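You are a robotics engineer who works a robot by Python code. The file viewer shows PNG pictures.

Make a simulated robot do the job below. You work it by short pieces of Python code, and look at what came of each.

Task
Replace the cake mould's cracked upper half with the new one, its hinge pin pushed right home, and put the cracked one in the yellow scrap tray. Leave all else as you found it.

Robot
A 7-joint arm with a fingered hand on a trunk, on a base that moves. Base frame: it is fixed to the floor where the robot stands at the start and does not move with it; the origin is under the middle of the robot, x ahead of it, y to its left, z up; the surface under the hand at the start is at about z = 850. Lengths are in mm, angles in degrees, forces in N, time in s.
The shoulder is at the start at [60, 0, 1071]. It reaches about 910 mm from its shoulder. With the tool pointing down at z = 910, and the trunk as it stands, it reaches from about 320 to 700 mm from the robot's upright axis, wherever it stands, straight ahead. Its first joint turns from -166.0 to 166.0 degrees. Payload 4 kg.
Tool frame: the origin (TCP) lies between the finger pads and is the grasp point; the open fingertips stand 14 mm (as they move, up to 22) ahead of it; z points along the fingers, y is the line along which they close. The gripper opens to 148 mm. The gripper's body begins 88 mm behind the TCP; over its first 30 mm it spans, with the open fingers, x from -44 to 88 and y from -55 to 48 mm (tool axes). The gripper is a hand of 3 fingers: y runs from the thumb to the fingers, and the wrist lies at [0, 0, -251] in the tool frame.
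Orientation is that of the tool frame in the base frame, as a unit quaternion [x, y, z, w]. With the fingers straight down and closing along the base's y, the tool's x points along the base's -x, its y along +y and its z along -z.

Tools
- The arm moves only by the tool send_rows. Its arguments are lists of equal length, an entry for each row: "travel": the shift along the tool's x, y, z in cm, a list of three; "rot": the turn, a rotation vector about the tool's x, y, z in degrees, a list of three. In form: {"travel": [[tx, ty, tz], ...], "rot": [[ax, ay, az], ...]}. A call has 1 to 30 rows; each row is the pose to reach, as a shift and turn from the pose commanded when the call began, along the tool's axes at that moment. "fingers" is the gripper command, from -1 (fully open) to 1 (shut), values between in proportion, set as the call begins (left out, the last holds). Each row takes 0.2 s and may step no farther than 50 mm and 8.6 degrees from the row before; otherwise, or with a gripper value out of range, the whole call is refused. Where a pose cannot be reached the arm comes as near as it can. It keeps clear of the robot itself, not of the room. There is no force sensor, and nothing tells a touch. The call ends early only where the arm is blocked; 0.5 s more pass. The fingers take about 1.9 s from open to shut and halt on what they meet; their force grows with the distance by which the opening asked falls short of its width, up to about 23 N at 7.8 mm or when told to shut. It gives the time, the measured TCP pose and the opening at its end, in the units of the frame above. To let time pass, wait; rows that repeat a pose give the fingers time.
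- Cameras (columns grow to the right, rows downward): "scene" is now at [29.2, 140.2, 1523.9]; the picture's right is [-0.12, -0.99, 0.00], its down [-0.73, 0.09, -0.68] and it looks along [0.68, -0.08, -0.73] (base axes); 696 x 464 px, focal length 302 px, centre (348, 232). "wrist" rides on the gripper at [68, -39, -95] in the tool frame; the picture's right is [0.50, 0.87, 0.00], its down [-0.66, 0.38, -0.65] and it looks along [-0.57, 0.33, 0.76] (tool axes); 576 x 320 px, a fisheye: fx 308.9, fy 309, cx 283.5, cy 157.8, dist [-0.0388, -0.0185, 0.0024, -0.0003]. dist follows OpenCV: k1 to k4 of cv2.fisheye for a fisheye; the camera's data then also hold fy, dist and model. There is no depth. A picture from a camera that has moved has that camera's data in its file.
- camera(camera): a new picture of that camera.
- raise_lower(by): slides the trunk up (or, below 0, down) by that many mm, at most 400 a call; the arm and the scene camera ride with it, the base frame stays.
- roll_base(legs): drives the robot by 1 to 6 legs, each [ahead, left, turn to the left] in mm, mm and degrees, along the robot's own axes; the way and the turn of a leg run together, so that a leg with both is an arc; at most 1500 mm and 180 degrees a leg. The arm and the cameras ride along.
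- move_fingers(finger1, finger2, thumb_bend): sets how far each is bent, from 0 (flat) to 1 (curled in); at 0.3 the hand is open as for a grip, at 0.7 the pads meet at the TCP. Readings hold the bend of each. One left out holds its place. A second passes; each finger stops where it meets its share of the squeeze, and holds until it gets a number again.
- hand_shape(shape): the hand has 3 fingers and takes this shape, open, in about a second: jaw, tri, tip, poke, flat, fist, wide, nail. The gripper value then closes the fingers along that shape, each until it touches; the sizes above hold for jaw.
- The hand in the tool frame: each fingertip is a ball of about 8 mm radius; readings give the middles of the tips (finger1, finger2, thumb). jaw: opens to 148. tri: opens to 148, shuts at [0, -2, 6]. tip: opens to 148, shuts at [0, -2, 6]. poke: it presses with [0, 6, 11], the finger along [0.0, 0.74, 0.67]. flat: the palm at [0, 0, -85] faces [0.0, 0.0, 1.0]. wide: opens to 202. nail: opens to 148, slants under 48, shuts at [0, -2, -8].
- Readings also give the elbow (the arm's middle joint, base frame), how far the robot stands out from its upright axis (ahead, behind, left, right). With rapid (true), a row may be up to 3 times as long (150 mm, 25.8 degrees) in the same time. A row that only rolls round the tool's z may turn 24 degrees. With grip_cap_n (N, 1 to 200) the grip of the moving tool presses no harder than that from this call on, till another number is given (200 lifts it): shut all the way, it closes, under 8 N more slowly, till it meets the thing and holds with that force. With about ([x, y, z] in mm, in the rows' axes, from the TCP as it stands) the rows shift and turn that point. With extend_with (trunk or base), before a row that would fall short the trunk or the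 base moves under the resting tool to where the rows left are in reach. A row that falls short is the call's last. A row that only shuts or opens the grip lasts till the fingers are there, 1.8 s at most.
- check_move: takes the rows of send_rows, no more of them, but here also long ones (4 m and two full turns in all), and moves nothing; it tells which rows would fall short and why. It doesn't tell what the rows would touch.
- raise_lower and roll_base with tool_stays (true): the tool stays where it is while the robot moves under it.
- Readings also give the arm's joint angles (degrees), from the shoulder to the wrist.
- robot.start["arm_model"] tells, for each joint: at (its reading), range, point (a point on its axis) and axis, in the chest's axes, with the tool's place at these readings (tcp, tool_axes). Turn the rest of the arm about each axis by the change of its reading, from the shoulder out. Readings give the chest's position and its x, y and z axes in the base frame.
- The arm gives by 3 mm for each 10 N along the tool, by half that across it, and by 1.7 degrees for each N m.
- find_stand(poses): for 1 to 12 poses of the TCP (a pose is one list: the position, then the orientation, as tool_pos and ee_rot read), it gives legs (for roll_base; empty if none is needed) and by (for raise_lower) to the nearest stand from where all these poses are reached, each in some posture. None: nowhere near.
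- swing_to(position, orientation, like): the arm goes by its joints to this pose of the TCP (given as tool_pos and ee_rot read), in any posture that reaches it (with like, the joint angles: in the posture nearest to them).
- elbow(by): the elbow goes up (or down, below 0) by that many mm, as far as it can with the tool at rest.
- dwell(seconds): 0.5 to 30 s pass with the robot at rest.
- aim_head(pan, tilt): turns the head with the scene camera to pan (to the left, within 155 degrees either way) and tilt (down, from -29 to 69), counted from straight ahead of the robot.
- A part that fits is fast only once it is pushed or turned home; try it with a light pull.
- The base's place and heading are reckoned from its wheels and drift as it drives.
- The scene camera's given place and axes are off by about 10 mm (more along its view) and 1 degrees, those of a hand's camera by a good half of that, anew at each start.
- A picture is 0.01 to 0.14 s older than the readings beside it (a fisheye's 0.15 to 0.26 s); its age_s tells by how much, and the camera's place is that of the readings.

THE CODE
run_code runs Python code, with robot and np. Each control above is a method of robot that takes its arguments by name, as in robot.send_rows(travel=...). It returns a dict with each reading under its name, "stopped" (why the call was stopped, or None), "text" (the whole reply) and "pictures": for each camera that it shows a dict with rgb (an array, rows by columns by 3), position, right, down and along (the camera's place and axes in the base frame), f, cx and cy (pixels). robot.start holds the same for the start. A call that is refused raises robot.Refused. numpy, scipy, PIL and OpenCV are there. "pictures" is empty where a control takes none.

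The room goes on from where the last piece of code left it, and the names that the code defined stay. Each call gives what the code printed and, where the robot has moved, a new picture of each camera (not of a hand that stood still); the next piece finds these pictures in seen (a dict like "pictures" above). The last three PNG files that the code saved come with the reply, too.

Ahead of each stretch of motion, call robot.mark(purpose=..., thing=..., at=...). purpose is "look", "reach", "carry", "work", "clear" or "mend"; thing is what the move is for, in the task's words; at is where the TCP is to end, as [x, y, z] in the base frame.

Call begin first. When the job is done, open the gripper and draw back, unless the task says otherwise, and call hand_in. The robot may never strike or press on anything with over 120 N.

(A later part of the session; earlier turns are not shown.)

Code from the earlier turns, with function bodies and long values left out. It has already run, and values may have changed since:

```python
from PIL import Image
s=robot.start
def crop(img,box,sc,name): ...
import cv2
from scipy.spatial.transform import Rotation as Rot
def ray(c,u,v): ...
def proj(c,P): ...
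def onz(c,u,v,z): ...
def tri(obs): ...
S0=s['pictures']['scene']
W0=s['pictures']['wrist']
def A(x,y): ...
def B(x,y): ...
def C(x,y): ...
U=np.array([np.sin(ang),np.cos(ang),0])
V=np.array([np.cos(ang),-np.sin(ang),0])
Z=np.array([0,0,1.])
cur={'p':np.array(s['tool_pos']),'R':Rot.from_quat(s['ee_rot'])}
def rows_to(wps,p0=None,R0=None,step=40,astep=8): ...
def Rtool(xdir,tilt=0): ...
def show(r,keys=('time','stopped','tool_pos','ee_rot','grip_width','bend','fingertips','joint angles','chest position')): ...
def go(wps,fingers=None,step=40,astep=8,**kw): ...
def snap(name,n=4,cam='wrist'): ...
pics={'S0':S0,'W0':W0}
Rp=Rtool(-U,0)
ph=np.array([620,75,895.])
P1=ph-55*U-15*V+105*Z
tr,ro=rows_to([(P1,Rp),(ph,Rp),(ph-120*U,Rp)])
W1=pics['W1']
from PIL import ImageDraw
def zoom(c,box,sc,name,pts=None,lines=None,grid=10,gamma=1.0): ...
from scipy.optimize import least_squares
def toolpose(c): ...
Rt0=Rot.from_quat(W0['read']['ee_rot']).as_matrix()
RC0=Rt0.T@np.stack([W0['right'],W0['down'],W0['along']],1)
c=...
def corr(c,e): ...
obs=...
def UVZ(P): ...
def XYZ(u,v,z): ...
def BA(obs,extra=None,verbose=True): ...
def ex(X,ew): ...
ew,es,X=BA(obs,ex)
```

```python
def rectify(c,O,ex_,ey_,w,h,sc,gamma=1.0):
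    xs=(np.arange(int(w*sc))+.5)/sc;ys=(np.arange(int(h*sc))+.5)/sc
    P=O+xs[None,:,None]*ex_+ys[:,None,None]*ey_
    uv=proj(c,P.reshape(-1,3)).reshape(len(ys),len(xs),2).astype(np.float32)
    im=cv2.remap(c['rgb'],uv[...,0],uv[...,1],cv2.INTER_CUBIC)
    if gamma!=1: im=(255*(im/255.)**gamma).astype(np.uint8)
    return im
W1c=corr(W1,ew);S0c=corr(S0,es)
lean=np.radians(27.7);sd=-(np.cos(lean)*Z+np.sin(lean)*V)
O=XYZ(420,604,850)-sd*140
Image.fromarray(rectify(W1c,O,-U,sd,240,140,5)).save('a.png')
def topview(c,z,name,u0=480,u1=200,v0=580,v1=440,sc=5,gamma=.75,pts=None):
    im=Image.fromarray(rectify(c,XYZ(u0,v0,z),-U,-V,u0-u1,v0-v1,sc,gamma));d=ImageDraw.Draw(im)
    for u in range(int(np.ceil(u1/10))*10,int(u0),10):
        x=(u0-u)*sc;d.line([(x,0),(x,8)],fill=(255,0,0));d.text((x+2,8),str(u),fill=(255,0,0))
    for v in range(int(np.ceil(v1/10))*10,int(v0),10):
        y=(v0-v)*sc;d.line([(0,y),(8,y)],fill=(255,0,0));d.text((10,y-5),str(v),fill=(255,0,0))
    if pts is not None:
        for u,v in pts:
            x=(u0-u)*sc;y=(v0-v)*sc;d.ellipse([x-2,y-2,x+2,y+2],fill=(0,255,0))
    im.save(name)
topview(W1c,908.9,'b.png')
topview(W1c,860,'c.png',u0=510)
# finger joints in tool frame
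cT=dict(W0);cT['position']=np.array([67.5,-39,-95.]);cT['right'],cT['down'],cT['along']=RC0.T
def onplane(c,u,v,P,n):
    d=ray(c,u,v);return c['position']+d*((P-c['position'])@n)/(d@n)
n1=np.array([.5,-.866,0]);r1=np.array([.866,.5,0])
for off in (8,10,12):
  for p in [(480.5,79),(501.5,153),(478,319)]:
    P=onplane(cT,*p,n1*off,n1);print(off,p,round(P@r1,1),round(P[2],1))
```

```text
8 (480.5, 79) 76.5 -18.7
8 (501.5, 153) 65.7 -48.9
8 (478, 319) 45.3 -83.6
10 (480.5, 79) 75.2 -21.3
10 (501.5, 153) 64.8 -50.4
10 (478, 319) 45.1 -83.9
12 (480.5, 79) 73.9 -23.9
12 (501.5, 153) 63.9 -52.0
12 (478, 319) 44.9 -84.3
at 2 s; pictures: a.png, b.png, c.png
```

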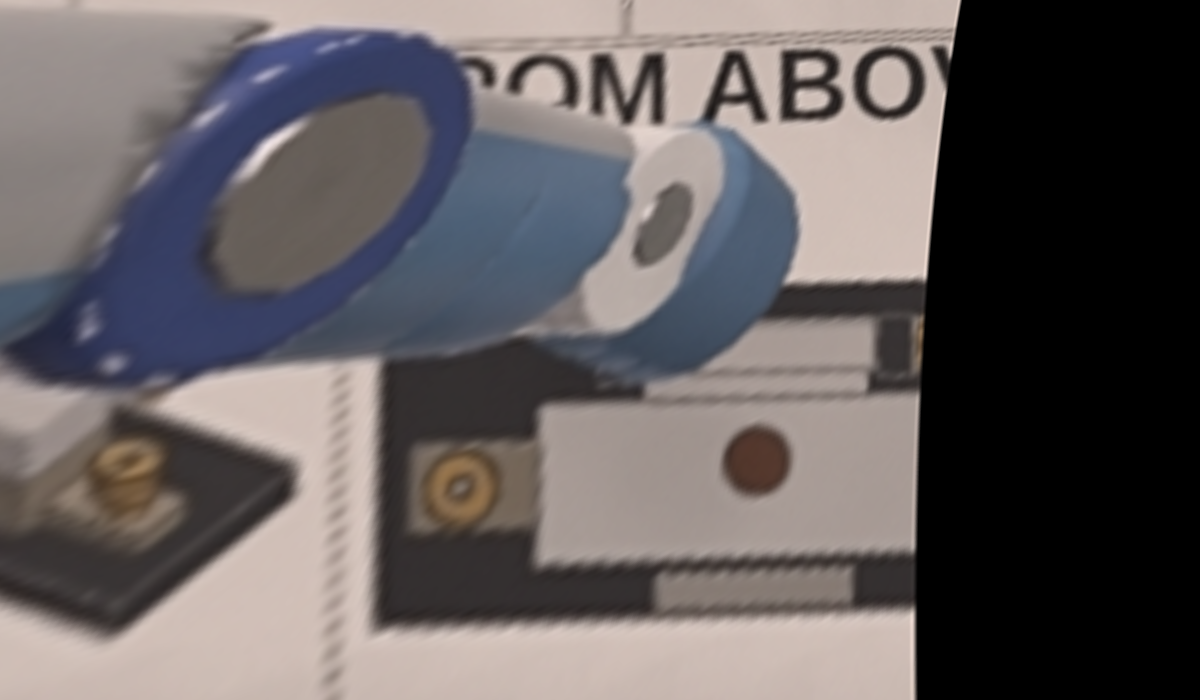

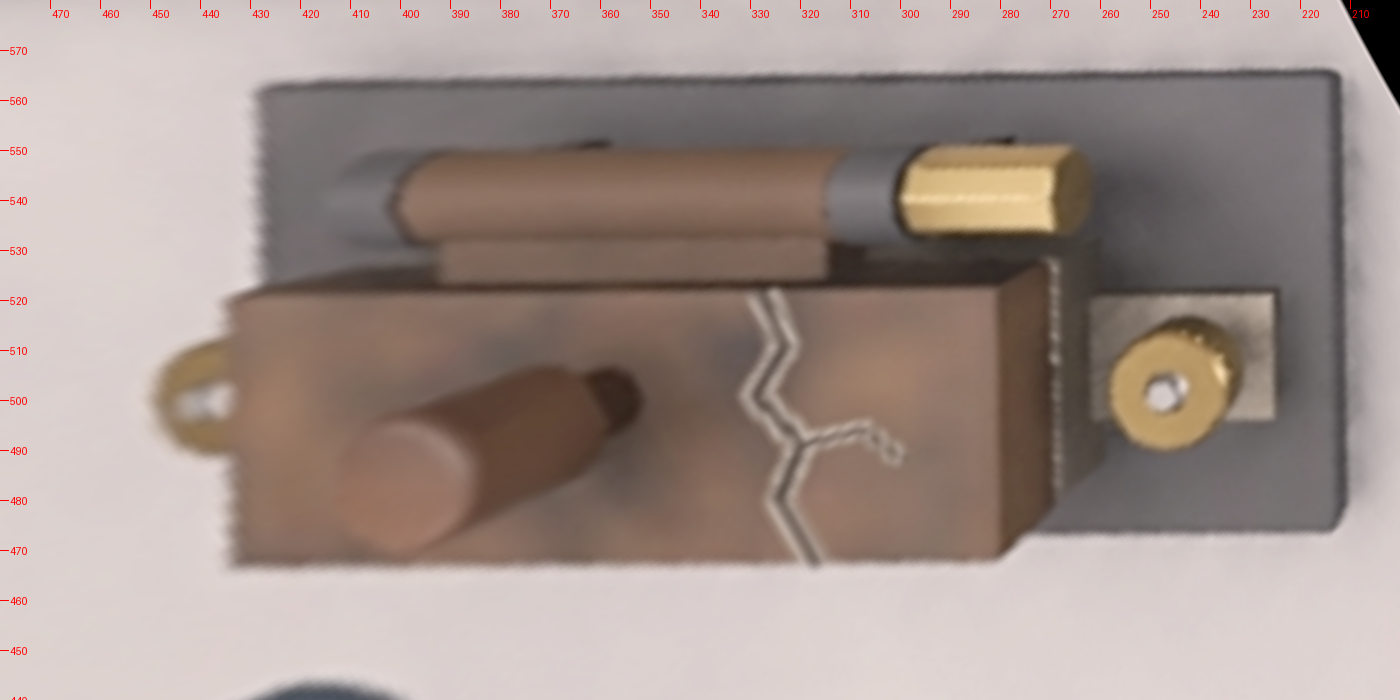

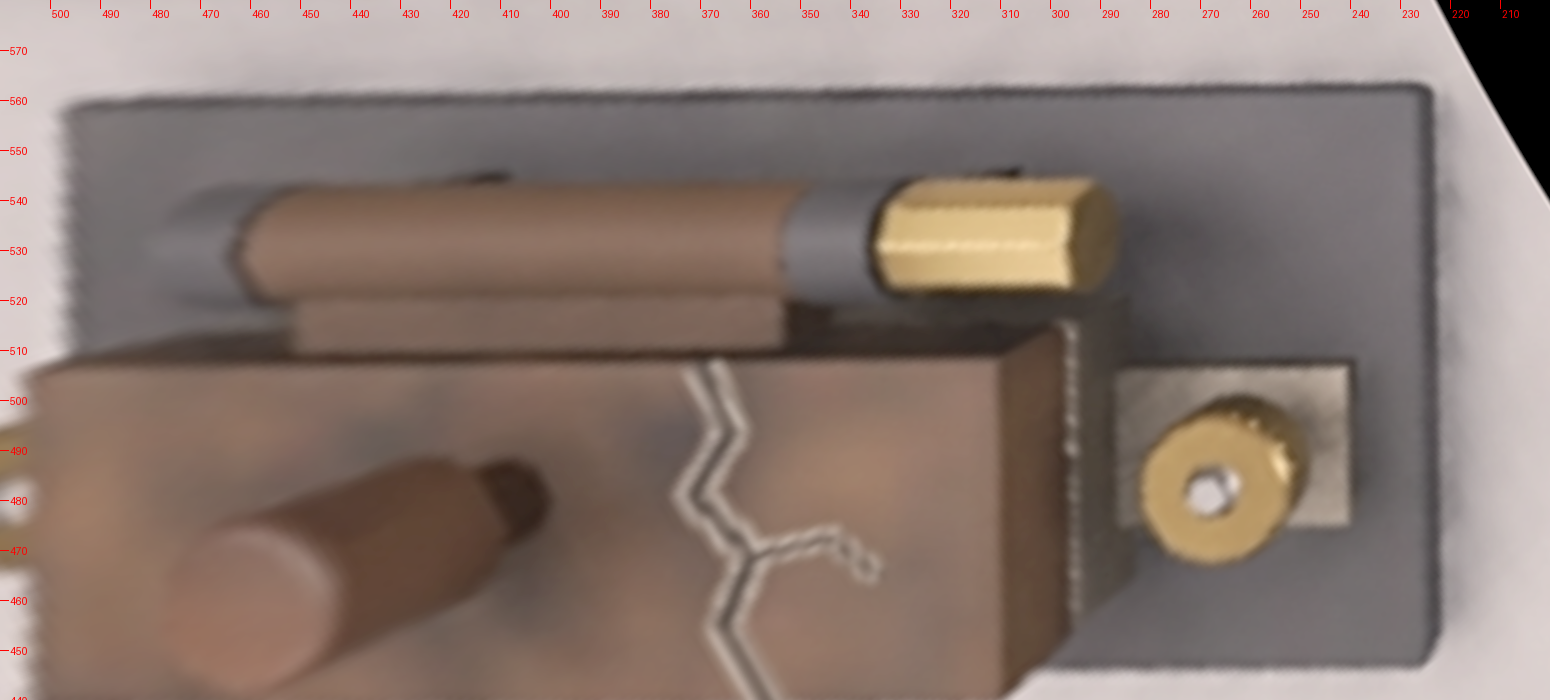

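```python
ang=np.radians(20.55)
U=np.array([np.sin(ang),np.cos(ang),0]);V=np.array([np.cos(ang),-np.sin(ang),0])
for k,P in X.items():print(k,UVZ(P))
def Rax(th=20,psi=6,az=-4):
    th,psi,az=np.radians([th,psi,az])
    z=np.cos(th)*(np.cos(psi)*U-np.sin(psi)*V)-np.sin(th)*Z
    b=np.cos(psi)*V+np.sin(psi)*U; d=np.cross(z,b)
    a=az-np.radians(150)
    x=np.cos(a)*b+np.sin(a)*d
    return Rot.from_matrix(np.stack([x,np.cross(z,x),z],1))
Ra=Rax();print(UVZ(Ra.as_matrix().T).round(2).tolist())
pe=X['pinend']
Pg=pe+10*U-Ra.apply([0,0,9])
def fingerpts(P,R,r=17.3):
    out={}
    for n,a in(('f1',30),('f2',150),('th',270)):
        e=np.array([np.cos(np.radians(a)),np.sin(np.radians(a)),0])
        out[n]=UVZ(P+R.apply([e*r+[0,0,9],e*(r+18)+[0,0,-12],e*(45)+[0,0,-43]]))
    out['cam']=UVZ(P+R.apply([67.5,-39,-95]));out['wrist']=UVZ(P+R.apply([0,0,-251]))
    return out
for k,v in fingerpts(Pg,Ra).items():print(k,v.round(1).tolist())
am=s['arm_model']
def FK(q,chest=np.array([0,.5,1070.7]),full=False):
    R=Rot.identity();t=np.zeros(3);pts=[]
    for i in range(7):
        a=np.array(am['axis'][i]);p=np.array(am['point'][i])
        pts.append(R.apply(p)+t+chest)
        Ri=Rot.from_rotvec(a/np.linalg.norm(a)*np.radians(q[i]-am['at'][i]))
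        t=R.apply(p-Ri.apply(p))+t;R=R*Ri
    P=R.apply(am['tcp'])+t+chest;Rt=R*Rot.from_matrix(np.array(am['tool_axes']).T)
    return (P,Rt,pts) if full else (P,Rt)
def IK(P,R,q0):
    q0=np.array(q0,float);lo,hi=np.array(am['range']).T
    def f(q):
        p,r=FK(q);return np.r_[p-P,(r.inv()*R).as_rotvec(degrees=True)*5,(q-q0)*.01]
    r=least_squares(f,np.clip(q0,lo+.01,hi-.01),bounds=(lo,hi));return r.x,np.abs(r.fun[:6]).max()
q=cur['r']['joint angles'];print(FK(q)[0])
Ppre=Pg-35*U+3*V+2*Z
dr=(cur['R'].inv()*Ra).as_rotvec();print(np.degrees(np.linalg.norm(dr)))
for t in np.linspace(.125,1,8):
    q,e=IK(cur['p']+(Ppre-cur['p'])*t,cur['R']*Rot.from_rotvec(dr*t),q);print(q,round(e,2))
q,e=IK(Pg-105*U,Ra,q);print(q,e)
tr,ro=rows_to([(Ppre,Ra),(Pg,Ra),(Pg-105*U,Ra)])
print(robot.check_move(travel=tr,rot=ro)['text'])
```

```text
lidBR [276.3 524.8 908.9]
lidFR [276.4 470.2 908.9]
lidFL [429.  470.6 909. ]
lidBL [430.5 523.5 908.9]
knob [352.9 503.  942.6]
studR [249.7 497.4 895. ]
studL [455.9 497.4 895. ]
tabB [232.1 512.6 873.3]
tabF [232.  482.8 873.3]
pinend [267.1 542.  898.7]
[[0.06, -0.91, 0.41], [0.35, 0.4, 0.84], [0.93, -0.1, -0.34]]
f1 [[281.0, 531.9, 912.2], [265.4, 523.4, 933.4], [238.6, 520.8, 951.6]]
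f2 [[279.3, 559.2, 899.8], [262.0, 579.0, 908.2], [234.3, 591.7, 919.4]]
th [[271.0, 535.1, 884.1], [245.1, 529.8, 876.1], [212.7, 529.0, 878.5]]
cam [169.9, 475.1, 929.1]
wrist [34.1, 567.6, 987.6]
[584.4  29.1 999. ]
123.60949599775147
[  13.7   39.6   21.7   72.4   -5.2   75.3 -141.7] 0.0
[  16.9   44.4   21.9   68.1    2.4   79.2 -135.6] 0.0
[  20.5   48.6   22.3   66.2   10.1   81.1 -129.1] 0.0
[  24.4   51.8   22.8   66.9   18.    80.7 -123. ] 0.0
[  28.6   54.2   23.4   70.1   26.    78.3 -117.7] 0.0
[  32.8   56.    24.2   75.3   34.3   74.5 -113.6] 0.0
[  37.1   57.6   25.3   81.8   43.1   69.5 -111. ] 0.0
[  41.3   59.1   26.8   89.2   52.7   64.  -110.1] 0.0
[  46.9   59.1   23.8   87.8   48.9   70.8 -111.3] 0.0002002875385465569
every row is in reach
fingertips at the last pose, as now bent (base frame): [[528.0, 2.0, 964.0], [646.0, -51.0, 906.0], [525.0, -48.0, 831.0]]
at 2 s; pictures: scene, wrist
```

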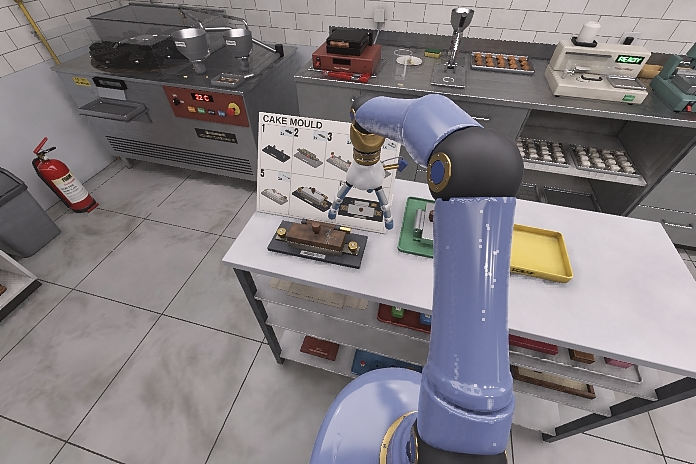

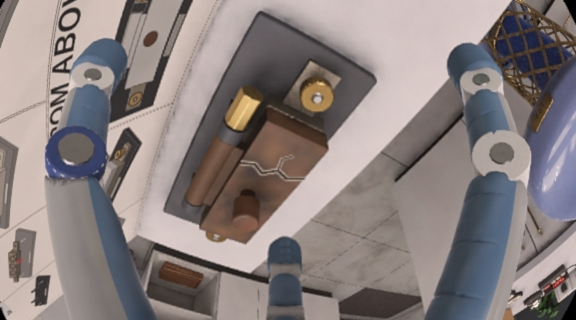

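```python
def camat(P,R):
    c=dict(W0);Rm=R.as_matrix();c['position']=P+Rm@np.array([67.5,-39,-95.]);c['right'],c['down'],c['along']=(Rm@RC0).T;return c
spot=XYZ(295,639,912)
for t,P in[(.25,XYZ(235,538,975)),(.35,XYZ(235,538,968)),(.45,XYZ(235,538,958)),(.6,XYZ(235,540,940)),(1,Ppre)]:
    R=cur['R']*Rot.from_rotvec(dr*t);c=camat(P,R)
    print(t,UVZ(c['position']),proj(c,[spot,pe,X['knob'],X['studR'],XYZ(410,542,899)]).round().tolist())
cc=camat(Ppre,Ra)
for k,v in fingerpts(Ppre,Ra,22).items():
    if k in('f1','f2','th'):print(k,proj(cc,[XYZ(*p) for p in v]).round().tolist())
```

```text
0.25 [ 138.4  567.8 1044.8] [[106.0, 147.0], [243.0, 86.0], [297.0, 203.0], [313.0, 58.0], [239.0, 196.0]]
0.35 [ 129.7  559.2 1027.7] [[115.0, 175.0], [238.0, 88.0], [315.0, 188.0], [305.0, 46.0], [257.0, 186.0]]
0.45 [ 123.4  548.1 1008.4] [[133.0, 203.0], [238.0, 95.0], [333.0, 173.0], [299.0, 39.0], [275.0, 175.0]]
0.6 [118.7 530.1 978.5] [[177.0, 235.0], [249.0, 109.0], [363.0, 147.0], [297.0, 35.0], [304.0, 153.0]]
1 [134.9 478.1 931.1] [[308.0, 217.0], [298.0, 107.0], [402.0, 28.0], [290.0, 20.0], [344.0, 49.0]]
f1 [[331.0, 115.0], [385.0, 127.0], [429.0, 188.0]]
f2 [[284.0, 174.0], [284.0, 233.0], [283.0, 298.0]]
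th [[236.0, 115.0], [182.0, 127.0], [139.0, 187.0]]
at 2 s; pictures: none, as the robot has not moved
```

```python
R1=cur['R']
cmdlog={'W0':(np.array(s['tool_pos']),Rot.from_quat(s['ee_rot'])),'W1':(cur['p'].copy(),cur['R'])}
def snap2(name,n=4):
    c=snap(name,n);cmdlog[name]=(cur['p'].copy(),cur['R'])
    p,R=toolpose(c);pc=c['position']-R@np.array([67.,-38.8,-95.2])
    print(name,'cmd',UVZ(cur['p']),'meas-cmd',UVZ(p-cur['p']),'cam-cmd',UVZ(pc-cur['p']),'rot cam-cmd',UVZ((Rot.from_matrix(R)*cur['R'].inv()).as_rotvec(degrees=True)).round(2).tolist(),'rot meas-cmd',UVZ((Rot.from_quat(c['read']['ee_rot'])*cur['R'].inv()).as_rotvec(degrees=True)).round(2).tolist())
    return c
robot.mark(purpose='reach',thing='hinge pin',at=Pg.tolist())
r=go([(XYZ(235,538,975),R1*Rot.from_rotvec(dr*.25))],fingers=.55,astep=4.5)
W2=snap2('W2')
r=go([(XYZ(233,541,935),R1*Rot.from_rotvec(dr*.65))])
W3=snap2('W3')
crop(W2['rgb'],(0,0,576,320),2.5,'a.png');crop(W3['rgb'],(0,0,576,320),2.5,'b.png')
O=XYZ(415,607,850)-(-(np.cos(lean)*Z+np.sin(lean)*V))*140;sd=-(np.cos(lean)*Z+np.sin(lean)*V)
Image.fromarray(np.vstack([rectify(corr(c,ew),O+sd*40-U*60,-U,sd,170,70,8,.7) for c in (W2,W3)])).save('c.png')
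```

```text
time 4.2
stopped None
tool_pos [586.2, 31.7, 975.9]
ee_rot [-0.38, 0.909, 0.171, -0.016]
grip_width 43.7
bend [0.6, 0.6, 0.56]
fingertips [[24.1, 14.1, 6.2], [-24.0, 14.0, 6.3], [-0.8, -35.0, 6.2]]
joint angles [16.7, 43.9, 21.8, 69.1, 2.6, 78.5, -135.4]
chest position [0.2, 0.5, 1070.7]
W2 cmd [235. 538. 975.] meas-cmd [ 0.5 -0.2  0.9] cam-cmd [ 0.2 -1.4 -1.1] rot cam-cmd [-0.05, -0.06, -0.1] rot meas-cmd [-0.24, -0.02, 0.05]
time 6.2
stopped None
tool_pos [588.7, 27.9, 935.5]
ee_rot [-0.029, 0.908, 0.417, -0.042]
grip_width 33.8
bend [0.61, 0.61, 0.61]
fingertips [[20.5, 12.6, 6.7], [-21.6, 12.0, 6.4], [0.6, -24.8, 5.8]]
joint angles [29.7, 54.3, 23.7, 72.0, 27.5, 77.0, -117.1]
chest position [0.2, 0.6, 1070.7]
W3 cmd [233. 541. 935.] meas-cmd [-0.2  0.4  0.5] cam-cmd [-0.  -1.3  0.6] rot cam-cmd [-0.11, -0.03, 0.05] rot meas-cmd [-0.03, -0.12, -0.01]
at 6 s; pictures: scene, wrist, a.png, b.png, c.png
```

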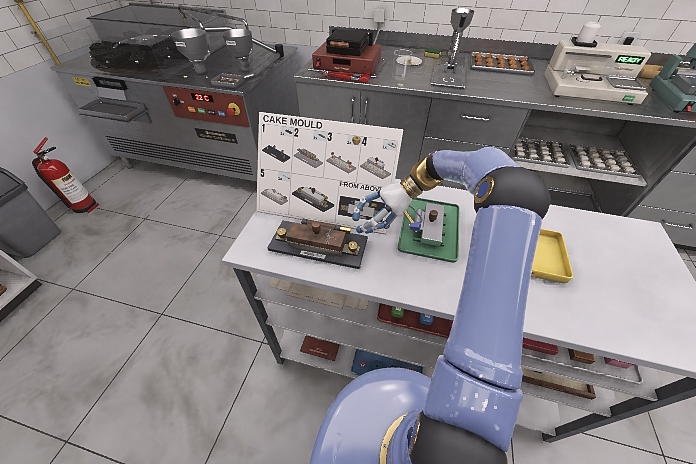

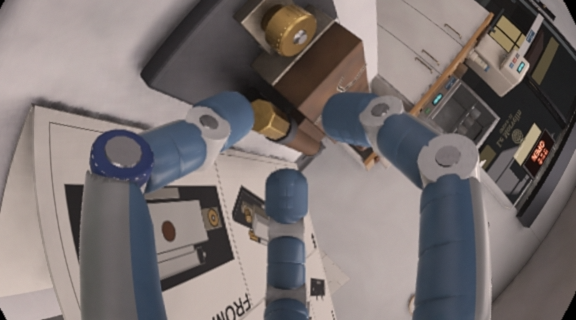

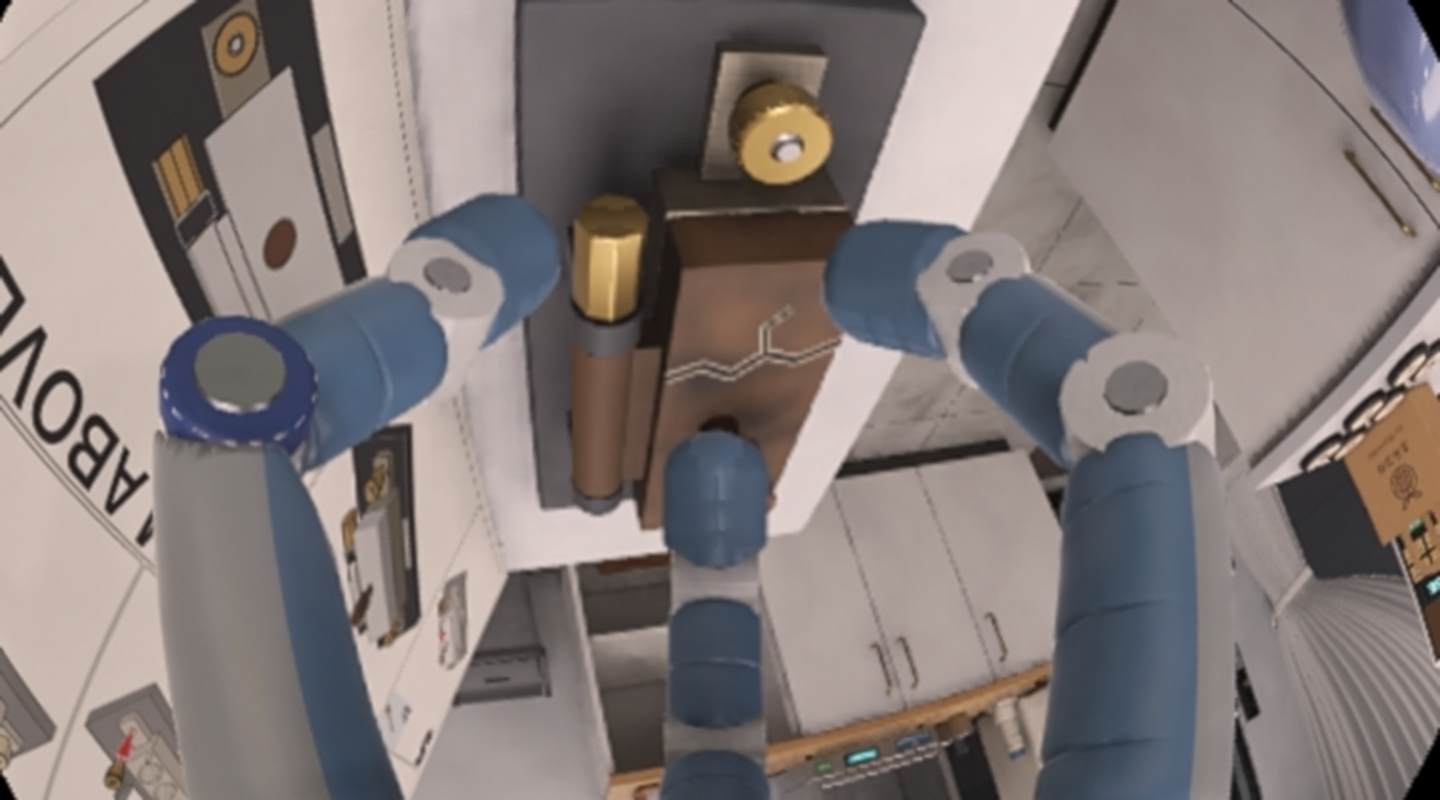

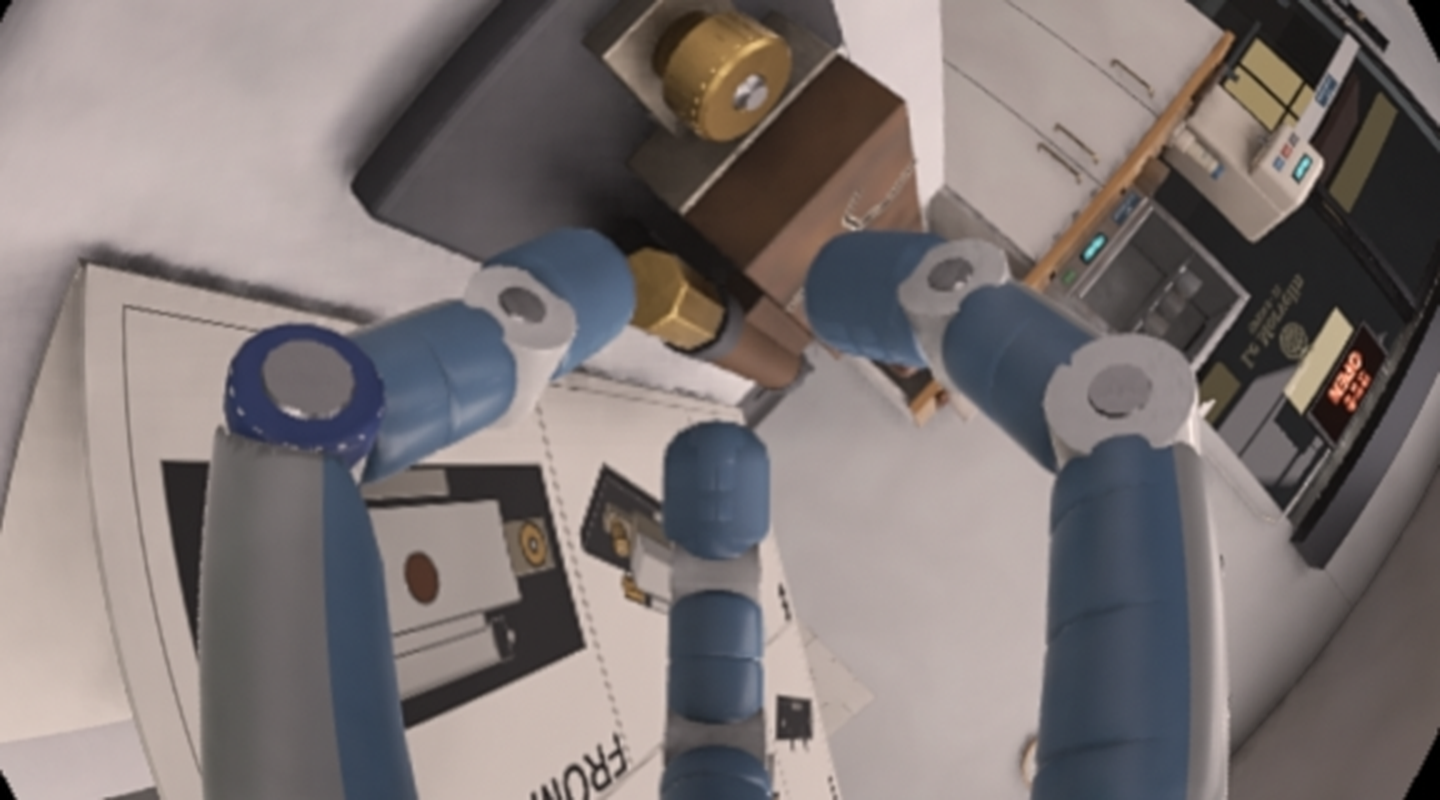

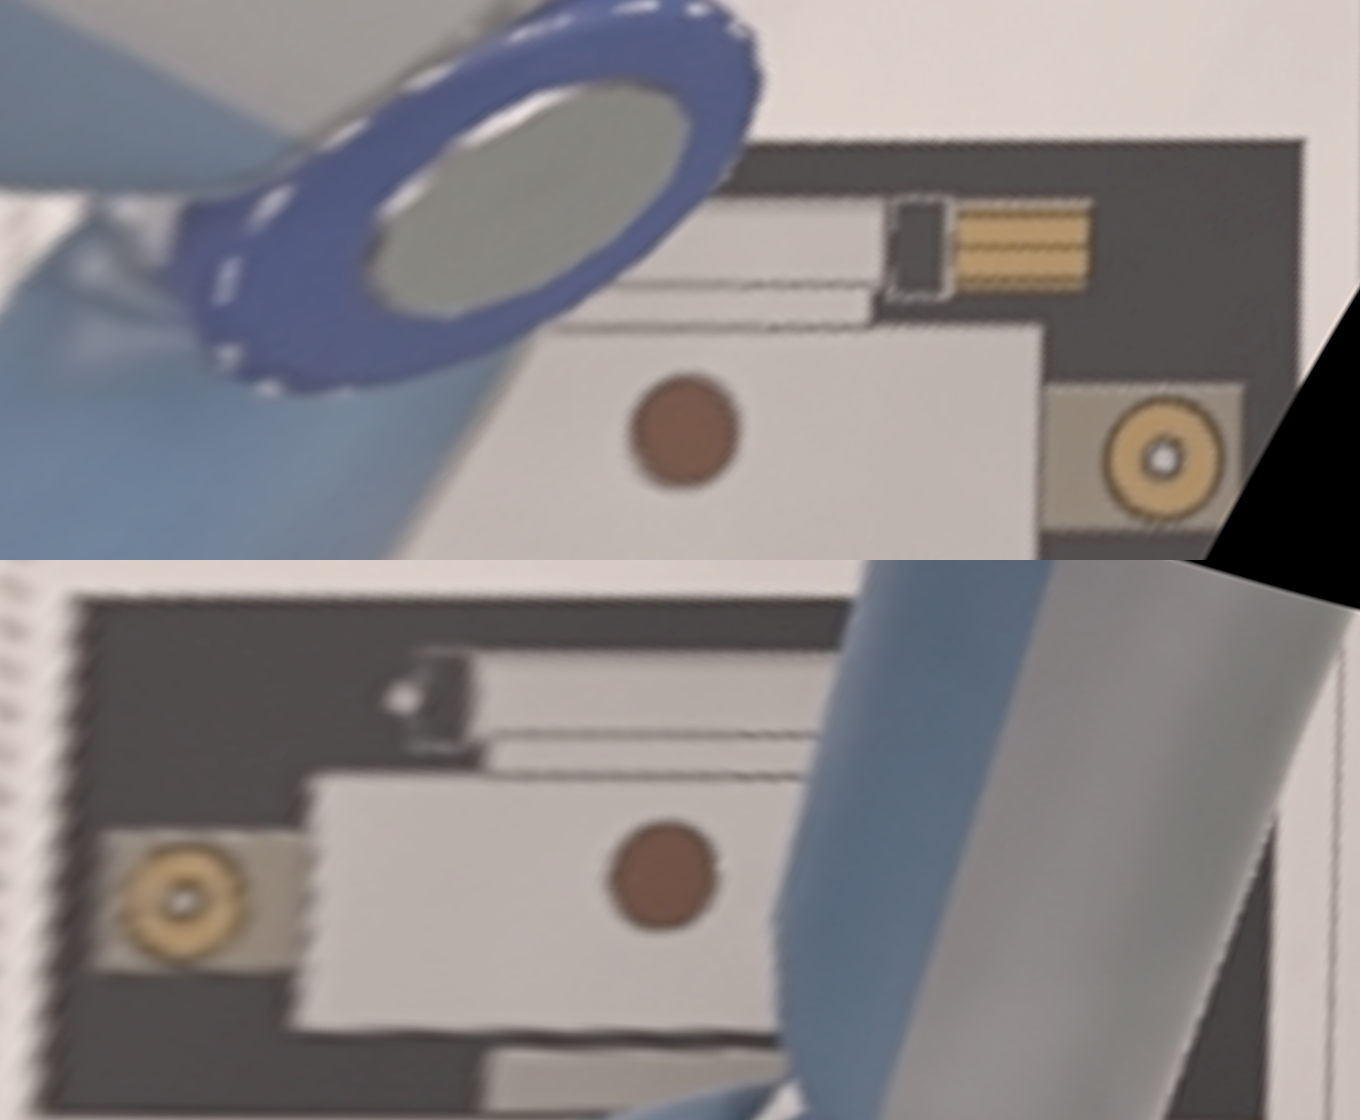

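```python
zoom(W2,(200,0,380,150),7,'a.png',gamma=.6)
zoom(W3,(220,0,400,165),7,'b.png',gamma=.6)
for c in (W2,W3):
    print({k:proj(corr(c,ew),P)[0].round(1).tolist() for k,P in X.items()})
```

```text
{'lidBR': [268.1, 106.6], 'lidFR': [344.9, 101.8], 'lidFL': [304.0, 204.0], 'lidBL': [255.9, 211.8], 'knob': [294.5, 203.5], 'studR': [309.9, 59.5], 'studL': [274.5, 207.5], 'tabB': [282.8, 19.6], 'tabF': [325.7, 20.5], 'pinend': [239.7, 87.4]}
{'lidBR': [290.8, 105.6], 'lidFR': [354.6, 36.9], 'lidFL': [367.0, 102.1], 'lidBL': [333.1, 139.4], 'knob': [367.5, 136.4], 'studR': [293.2, 36.4], 'studL': [343.1, 117.2], 'tabB': [230.8, 22.0], 'tabF': [272.2, -20.4], 'pinend': [252.1, 113.7]}
at 6 s; pictures: a.png, b.png
```

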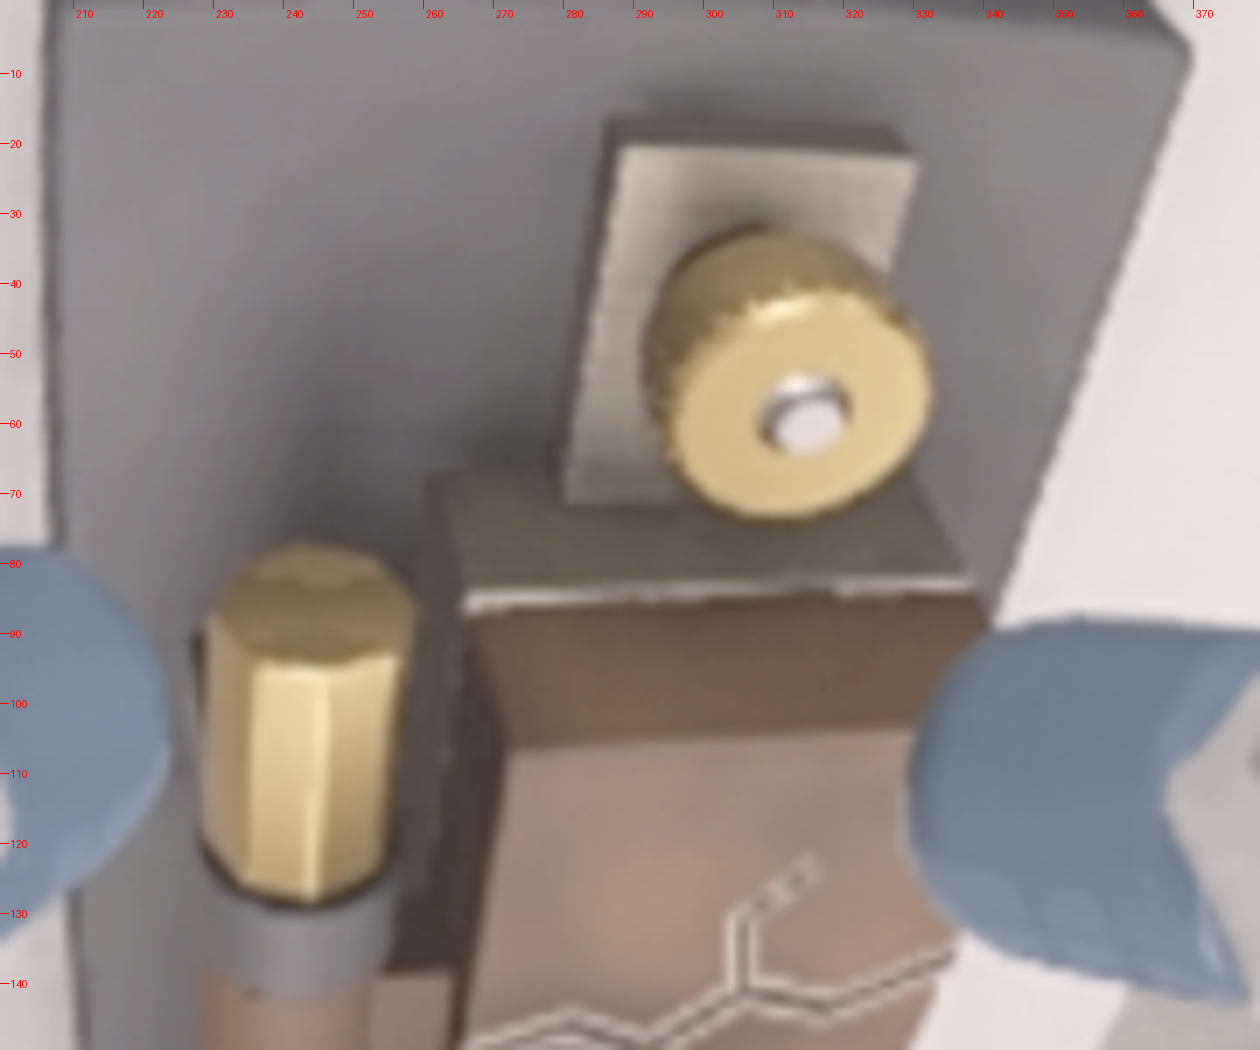

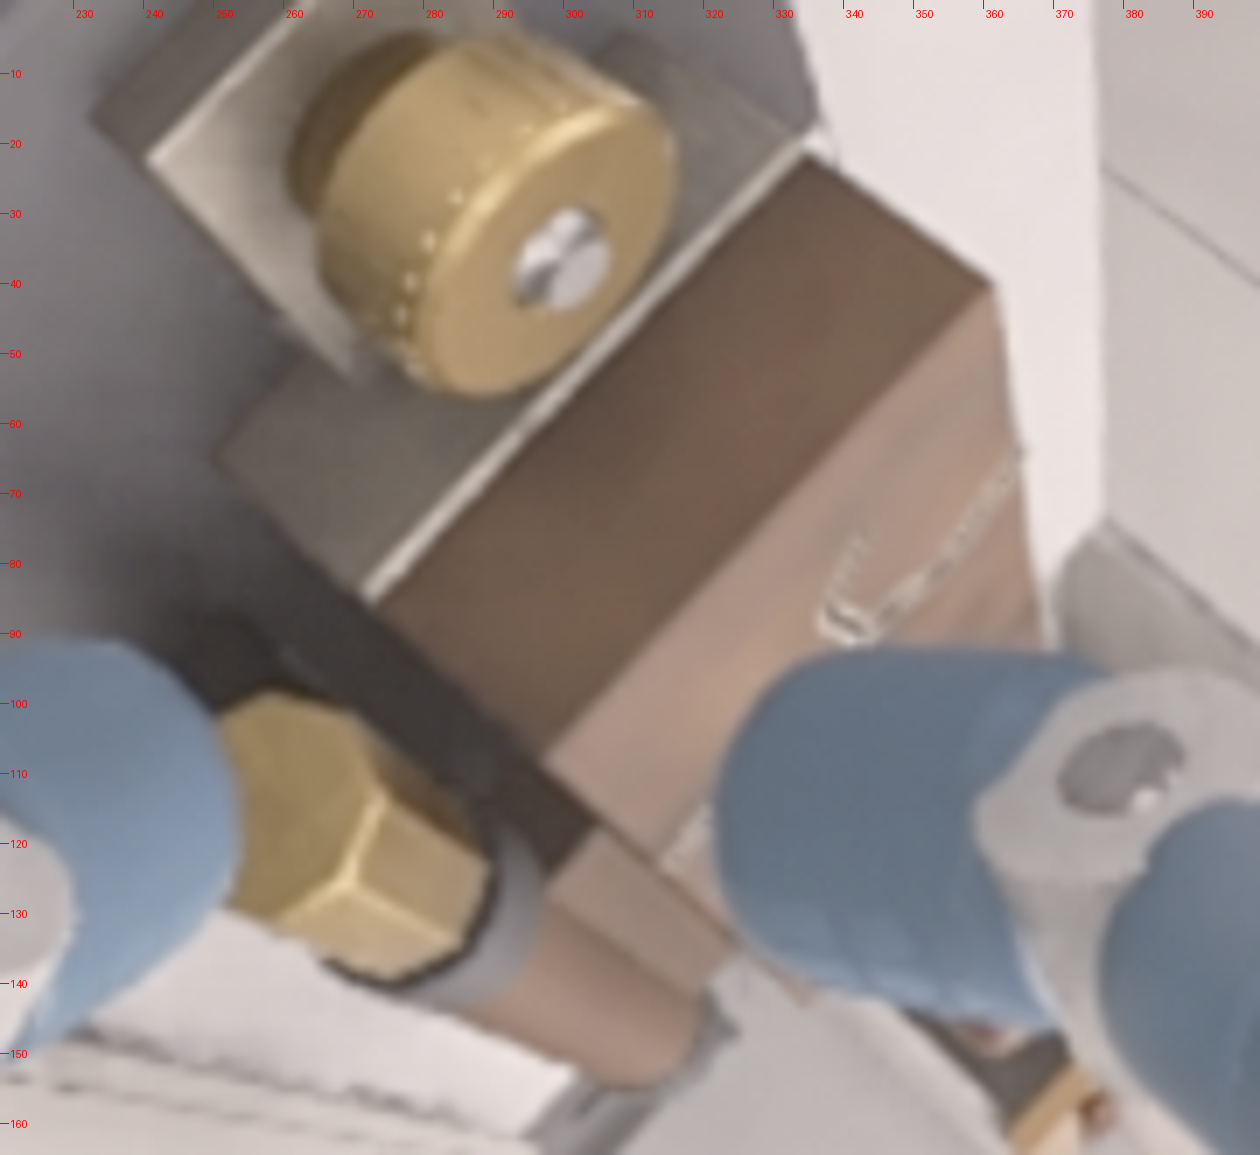

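```python
obs['lidBR'].update(W2=(271.9,106.5),W3=(297.1,108.8))
obs['lidFR'].update(W3=(361.6,39.9))
obs['lidBL'].update(W2=(256.7,211.5))
obs['studR'].update(W2=(314.9,59.8),W3=(302.1,37.8))
obs['tabB'].update(W2=(288.2,20.4),W3=(240.6,22.4))
obs['tabF'].update(W2=(330.6,22.4))
obs['pinend'].update(W2=(244.1,86.2))
obs['crack']={'W1':(277.6,170.2),'W2':(305.9,141.4),'W3':(339.9,88.1)}
obs['lidBRb']={'W1':(266.1,106.6),'W2':(265.9,86.6),'W3':(272.4,85.6)}
obs['pintop']={'W1':(250.6,98.4),'W2':(244.8,94.9),'W3':(269.2,125.5)}
def ex(X,ew):
    z=[X[k][2] for k in('lidBR','lidFR','lidFL','lidBL','crack')]
    return np.r_[(np.array(z)-np.mean(z))/.3,(X['studR'][2]-X['studL'][2])/.3,(X['tabB'][2]-X['tabF'][2])/.3]
ew,es,X=BA(obs,ex)
for k in('W0','W1','W2','W3'):
    c=pics[k];p,R=toolpose(c);Pc,Rc=cmdlog[k]
    print(k,'cam in meas tool',R.T@(c['position']-p),' in cmd tool',Rc.inv().apply(c['position']-Pc))
zoom(W1,(40,30,140,190),6,'a.png',gamma=.7);zoom(W1,(440,30,540,190),6,'b.png',gamma=.7)
```

```text
ew [-3.66, 1.5, -3.47, -0.06, 0.8, -0.09] sd [3.24, 1.31, 2.39, 0.21, 0.38, 0.29]
es [0.21, 0.11, 5.67, -0.35, 0.32, 0.14]
lidBR [276.8 525.9 911.8] {'W1': [-0.2, -0.4], 'W0': [-0.3, 0.8], 'S0': [0.1, 0.1], 'W2': [-0.1, 0.3], 'W3': [0.3, -0.7]}
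lidFR [277.3 470.6 911.8] {'W1': [0.3, 0.5], 'W0': [-0.2, 0.1], 'S0': [0.0, -0.1], 'W3': [-0.4, -0.1]}
lidFL [429.1 470.9 911.9] {'W1': [-0.0, -0.1], 'W0': [-0.0, -0.5], 'S0': [-0.3, -0.0]}
lidBL [429.6 524.5 911.7] {'W1': [-0.4, 0.1], 'S0': [0.6, -0.2], 'W2': [0.5, -0.0]}
knob [353.7 503.9 945.1] {'W1': [0.0, -0.1], 'W0': [0.2, 0.1], 'S0': [-0.1, -0.5]}
studR [250.5 497.6 897.4] {'W1': [0.6, 0.1], 'W0': [0.2, -0.1], 'S0': [-0.1, -0.1], 'W2': [-0.0, 0.1], 'W3': [-0.2, 0.2]}
studL [455.5 497.7 897.4] {'W1': [-0.1, 0.2], 'S0': [0.3, 0.6]}
tabB [233.  512.6 875.6] {'W1': [0.4, 0.4], 'W0': [0.0, -0.1], 'W2': [-0.1, -0.4], 'W3': [0.0, 0.3]}
tabF [233.1 482.7 875.7] {'W1': [0.0, 0.3], 'W0': [0.7, 0.2], 'W2': [-0.3, -0.8]}
pinend [268.2 542.6 900.2] {'W1': [0.2, -0.3], 'W0': [-0.4, -0.2], 'S0': [-0.5, 0.4], 'W2': [-0.0, 0.5]}
crack [316.5 494.7 911.8] {'W1': [-0.6, 0.0], 'W2': [-0.1, -0.7], 'W3': [2.2, -0.0]}
lidBRb [279.  525.6 889.8] {'W1': [0.1, -0.4], 'W2': [-0.6, 0.3], 'W3': [0.4, -0.3]}
pintop [267.7 543.4 909.5] {'W1': [0.2, -0.2], 'W2': [0.4, 1.2], 'W3': [-0.6, 0.0]}
W0 cam in meas tool [ 67.  -38.8 -95.2]  in cmd tool [ 67.  -38.8 -95.2]
W1 cam in meas tool [ 66.6 -40.4 -94.3]  in cmd tool [ 67.3 -38.9 -93.5]
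W2 cam in meas tool [ 67.9 -38.6 -93.1]  in cmd tool [ 67.6 -37.7 -93.9]
W3 cam in meas tool [ 68.4 -38.2 -94.5]  in cmd tool [ 68.1 -38.  -95.1]
at 6 s; pictures: a.png, b.png
```

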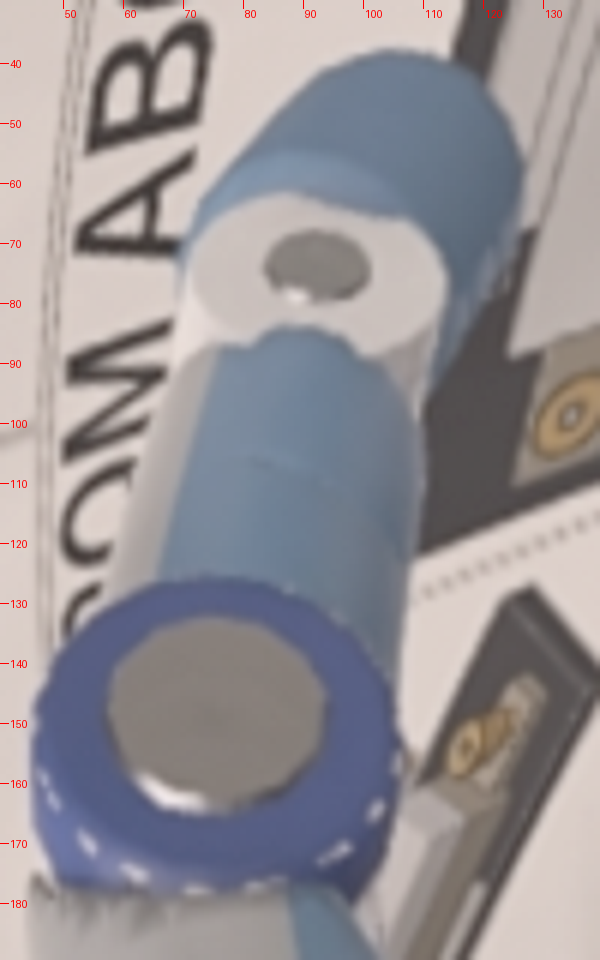

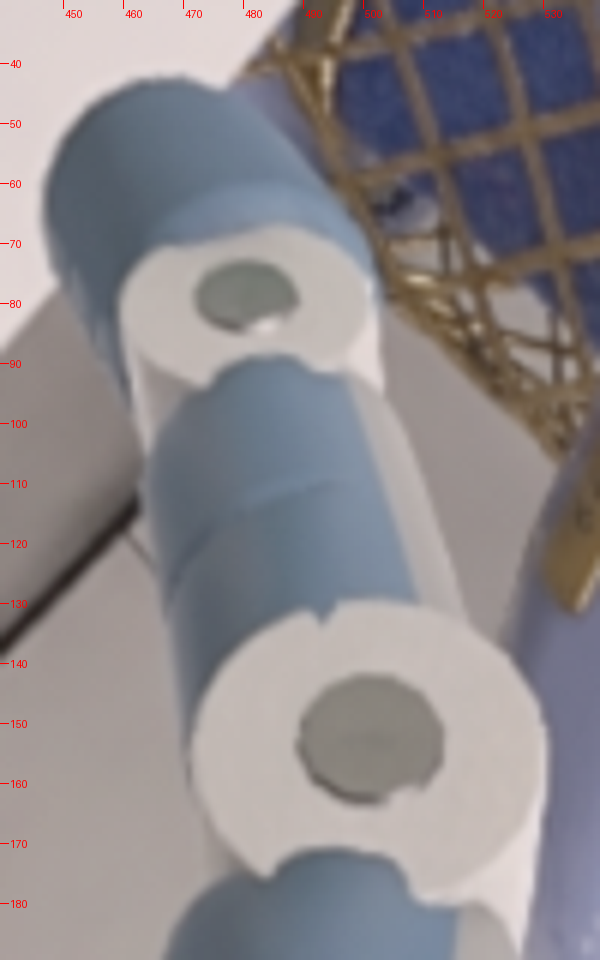

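```python
cT=dict(W0);cT['position']=np.array([67.6,-38.7,-94.6]);cT['right'],cT['down'],cT['along']=RC0.T
def tipsat(r,z=6):return np.array([[r*.866,r*.5,z],[-r*.866,r*.5,z],[0,-r,z]])
tipobs=[(tipsat(82),np.array([[468,63.7],[284.7,252],[105.7,59]])),(tipsat(24.6,6.2),np.array([[344,114.8],[286.7,187.5],[231.5,113]]))]
def ex2(X,ew):
    c=corr(cT,ew)
    return np.r_[ex(X,ew),np.concatenate([((proj(c,T)-o)/1.0).ravel() for T,o in tipobs])]
obs['crack'].pop('W3')
ew,es,X=BA(obs,ex2)
for T,o in tipobs:print((proj(corr(cT,ew),T)-o).round(1).tolist())
```

```text
ew [-3.77, -0.54, 0.53, -0.35, 0.79, -0.25] sd [0.66, 0.46, 0.5, 0.16, 0.21, 0.19]
es [0.38, 0.03, 9.38, -0.4, 0.28, 0.01]
lidBR [277.4 525.8 910.6] {'W1': [-0.2, -0.5], 'W0': [-0.3, 0.7], 'S0': [0.1, 0.1], 'W2': [-0.2, 0.3], 'W3': [0.3, -0.6]}
lidFR [277.8 471.4 910.5] {'W1': [0.1, 0.3], 'W0': [-0.5, 0.2], 'S0': [0.1, -0.2], 'W3': [-0.0, -0.1]}
lidFL [429.  470.6 910.7] {'W1': [-0.1, -0.1], 'W0': [-0.0, -0.7], 'S0': [-0.3, -0.0]}
lidBL [429.6 523.8 910.5] {'W1': [-0.5, 0.1], 'S0': [0.5, -0.2], 'W2': [0.5, -0.1]}
knob [353.6 503.7 943.7] {'W1': [0.0, 0.0], 'W0': [0.1, -0.2], 'S0': [0.1, -0.4]}
studR [251.4 497.9 896.4] {'W1': [0.6, 0.0], 'W0': [0.2, -0.0], 'S0': [-0.2, -0.1], 'W2': [-0.1, 0.1], 'W3': [-0.2, 0.1]}
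studL [455.4 497.1 896.4] {'W1': [-0.1, 0.1], 'S0': [0.2, 0.7]}
tabB [234.4 512.7 874.8] {'W1': [0.3, 0.5], 'W0': [0.3, 0.1], 'W2': [-0.1, -0.4], 'W3': [-0.1, 0.2]}
tabF [234.3 483.3 874.9] {'W1': [-0.0, 0.3], 'W0': [0.8, 0.6], 'W2': [-0.2, -0.9]}
pinend [268.7 542.3 899.5] {'W1': [0.3, -0.3], 'W0': [-0.2, -0.2], 'S0': [-0.5, 0.4], 'W2': [-0.1, 0.6]}
crack [316.7 494.5 910.7] {'W1': [-0.4, 0.2], 'W2': [0.2, -0.6]}
lidBRb [279.7 525.4 888.9] {'W1': [0.1, -0.5], 'W2': [-0.7, 0.3], 'W3': [0.5, -0.3]}
pintop [268.5 542.9 908.2] {'W1': [0.3, -0.1], 'W2': [0.3, 1.1], 'W3': [-0.7, 0.0]}
[[0.2, -0.3], [-0.0, -3.6], [0.1, -0.5]]
[[-1.3, 1.5], [-0.0, -5.2], [2.4, 2.2]]
at 6 s; pictures: none, as the robot has not moved
```

```python
cTc=corr(cT,ew)
for off in (9,11):
  for p in [(379.5,109),(447.5,156)]:
    P=onplane(cTc,*p,n1*off,n1);print(off,p,round(P@r1,1),round(P[2],1))
Ra=Rax(20,5,4)
pe=XYZ(268.7,542.5,899.4)
Pg=pe+10.5*U-Ra.apply([0,0,6.3])
def fingerpts(P,R,r=17.6):
    out={}
    for n,a in(('f1',30),('f2',150),('th',270)):
        e=np.array([np.cos(np.radians(a)),np.sin(np.radians(a)),0])
        out[n]=UVZ(P+R.apply([e*r+[0,0,6.3],e*(r+15)+[0,0,-14],e*(r+28)+[0,0,-43]]))
    out['cam']=UVZ(P+R.apply([67.5,-39,-95]));out['wrist']=UVZ(P+R.apply([0,0,-251]))
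    return out
for k,v in fingerpts(Pg,Ra).items():print(k,v.round(1).tolist())
for k,v in fingerpts(Pg,Ra,21.5).items():print(k,v.round(1).tolist())
Ppre=Pg-24*U+1*V+1*Z
Rm=cur['R']*Rot.from_rotvec((cur['R'].inv()*Ra).as_rotvec()*.7)
r=go([(XYZ(238,543,914),Rm),(Ppre,Ra)],fingers=.63,astep=6)
W4=snap2('W4')
def octa(u,v=542.5,z=899.4,R=9,ph=0):
    a=np.radians(np.arange(9)*45+ph);return np.array([XYZ(u,v+R*np.sin(t),z+R*np.cos(t)) for t in a])
c=corr(W4,ew)
zoom(W4,(190,0,400,200),6,'a.png',gamma=.6,lines=[proj(c,octa(268.7,ph=3)),proj(c,octa(298,ph=3))],pts=proj(c,list(X.values())))
```

```text
9 (379.5, 109) 38.7 -11.3
9 (447.5, 156) 50.3 -41.3
11 (379.5, 109) 38.6 -14.0
11 (447.5, 156) 49.8 -43.0
f1 [[283.9, 534.3, 914.3], [268.9, 529.1, 933.9], [245.3, 525.4, 954.8]]
f2 [[280.3, 560.0, 898.2], [262.3, 576.6, 904.2], [235.9, 591.9, 913.3]]
th [[273.4, 533.1, 885.7], [249.4, 526.8, 880.9], [217.9, 522.3, 880.7]]
cam [179.4, 473.2, 939.1]
wrist [38.3, 563.6, 987.4]
f1 [[285.0, 532.5, 917.6], [270.0, 527.2, 937.2], [246.3, 523.6, 958.1]]
f2 [[280.6, 563.9, 898.0], [262.5, 580.5, 904.0], [236.2, 595.8, 913.0]]
th [[272.1, 531.1, 882.7], [248.1, 524.7, 877.9], [216.7, 520.2, 877.7]]
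cam [179.4, 473.2, 939.1]
wrist [38.3, 563.6, 987.4]
time 8.5
stopped None
tool_pos [596.3, 42.4, 901.5]
ee_rot [0.343, 0.744, 0.566, -0.092]
grip_width 26.4
bend [0.63, 0.63, 0.63]
fingertips [[18.1, 8.7, 6.2], [-18.7, 10.2, 6.1], [0.4, -22.7, 5.9]]
joint angles [40.2, 58.6, 27.2, 90.9, 54.7, 61.5, -103.0]
chest position [0.4, 0.5, 1070.7]
W4 cmd [249.3 544.  902.6] meas-cmd [-0.3 -0.5 -1.1] cam-cmd [ 1.2  0.  -1.1] rot cam-cmd [-0.05, -0.03, 0.13] rot meas-cmd [-0.02, -0.02, 0.04]
at 8 s; pictures: scene, wrist, a.png
```

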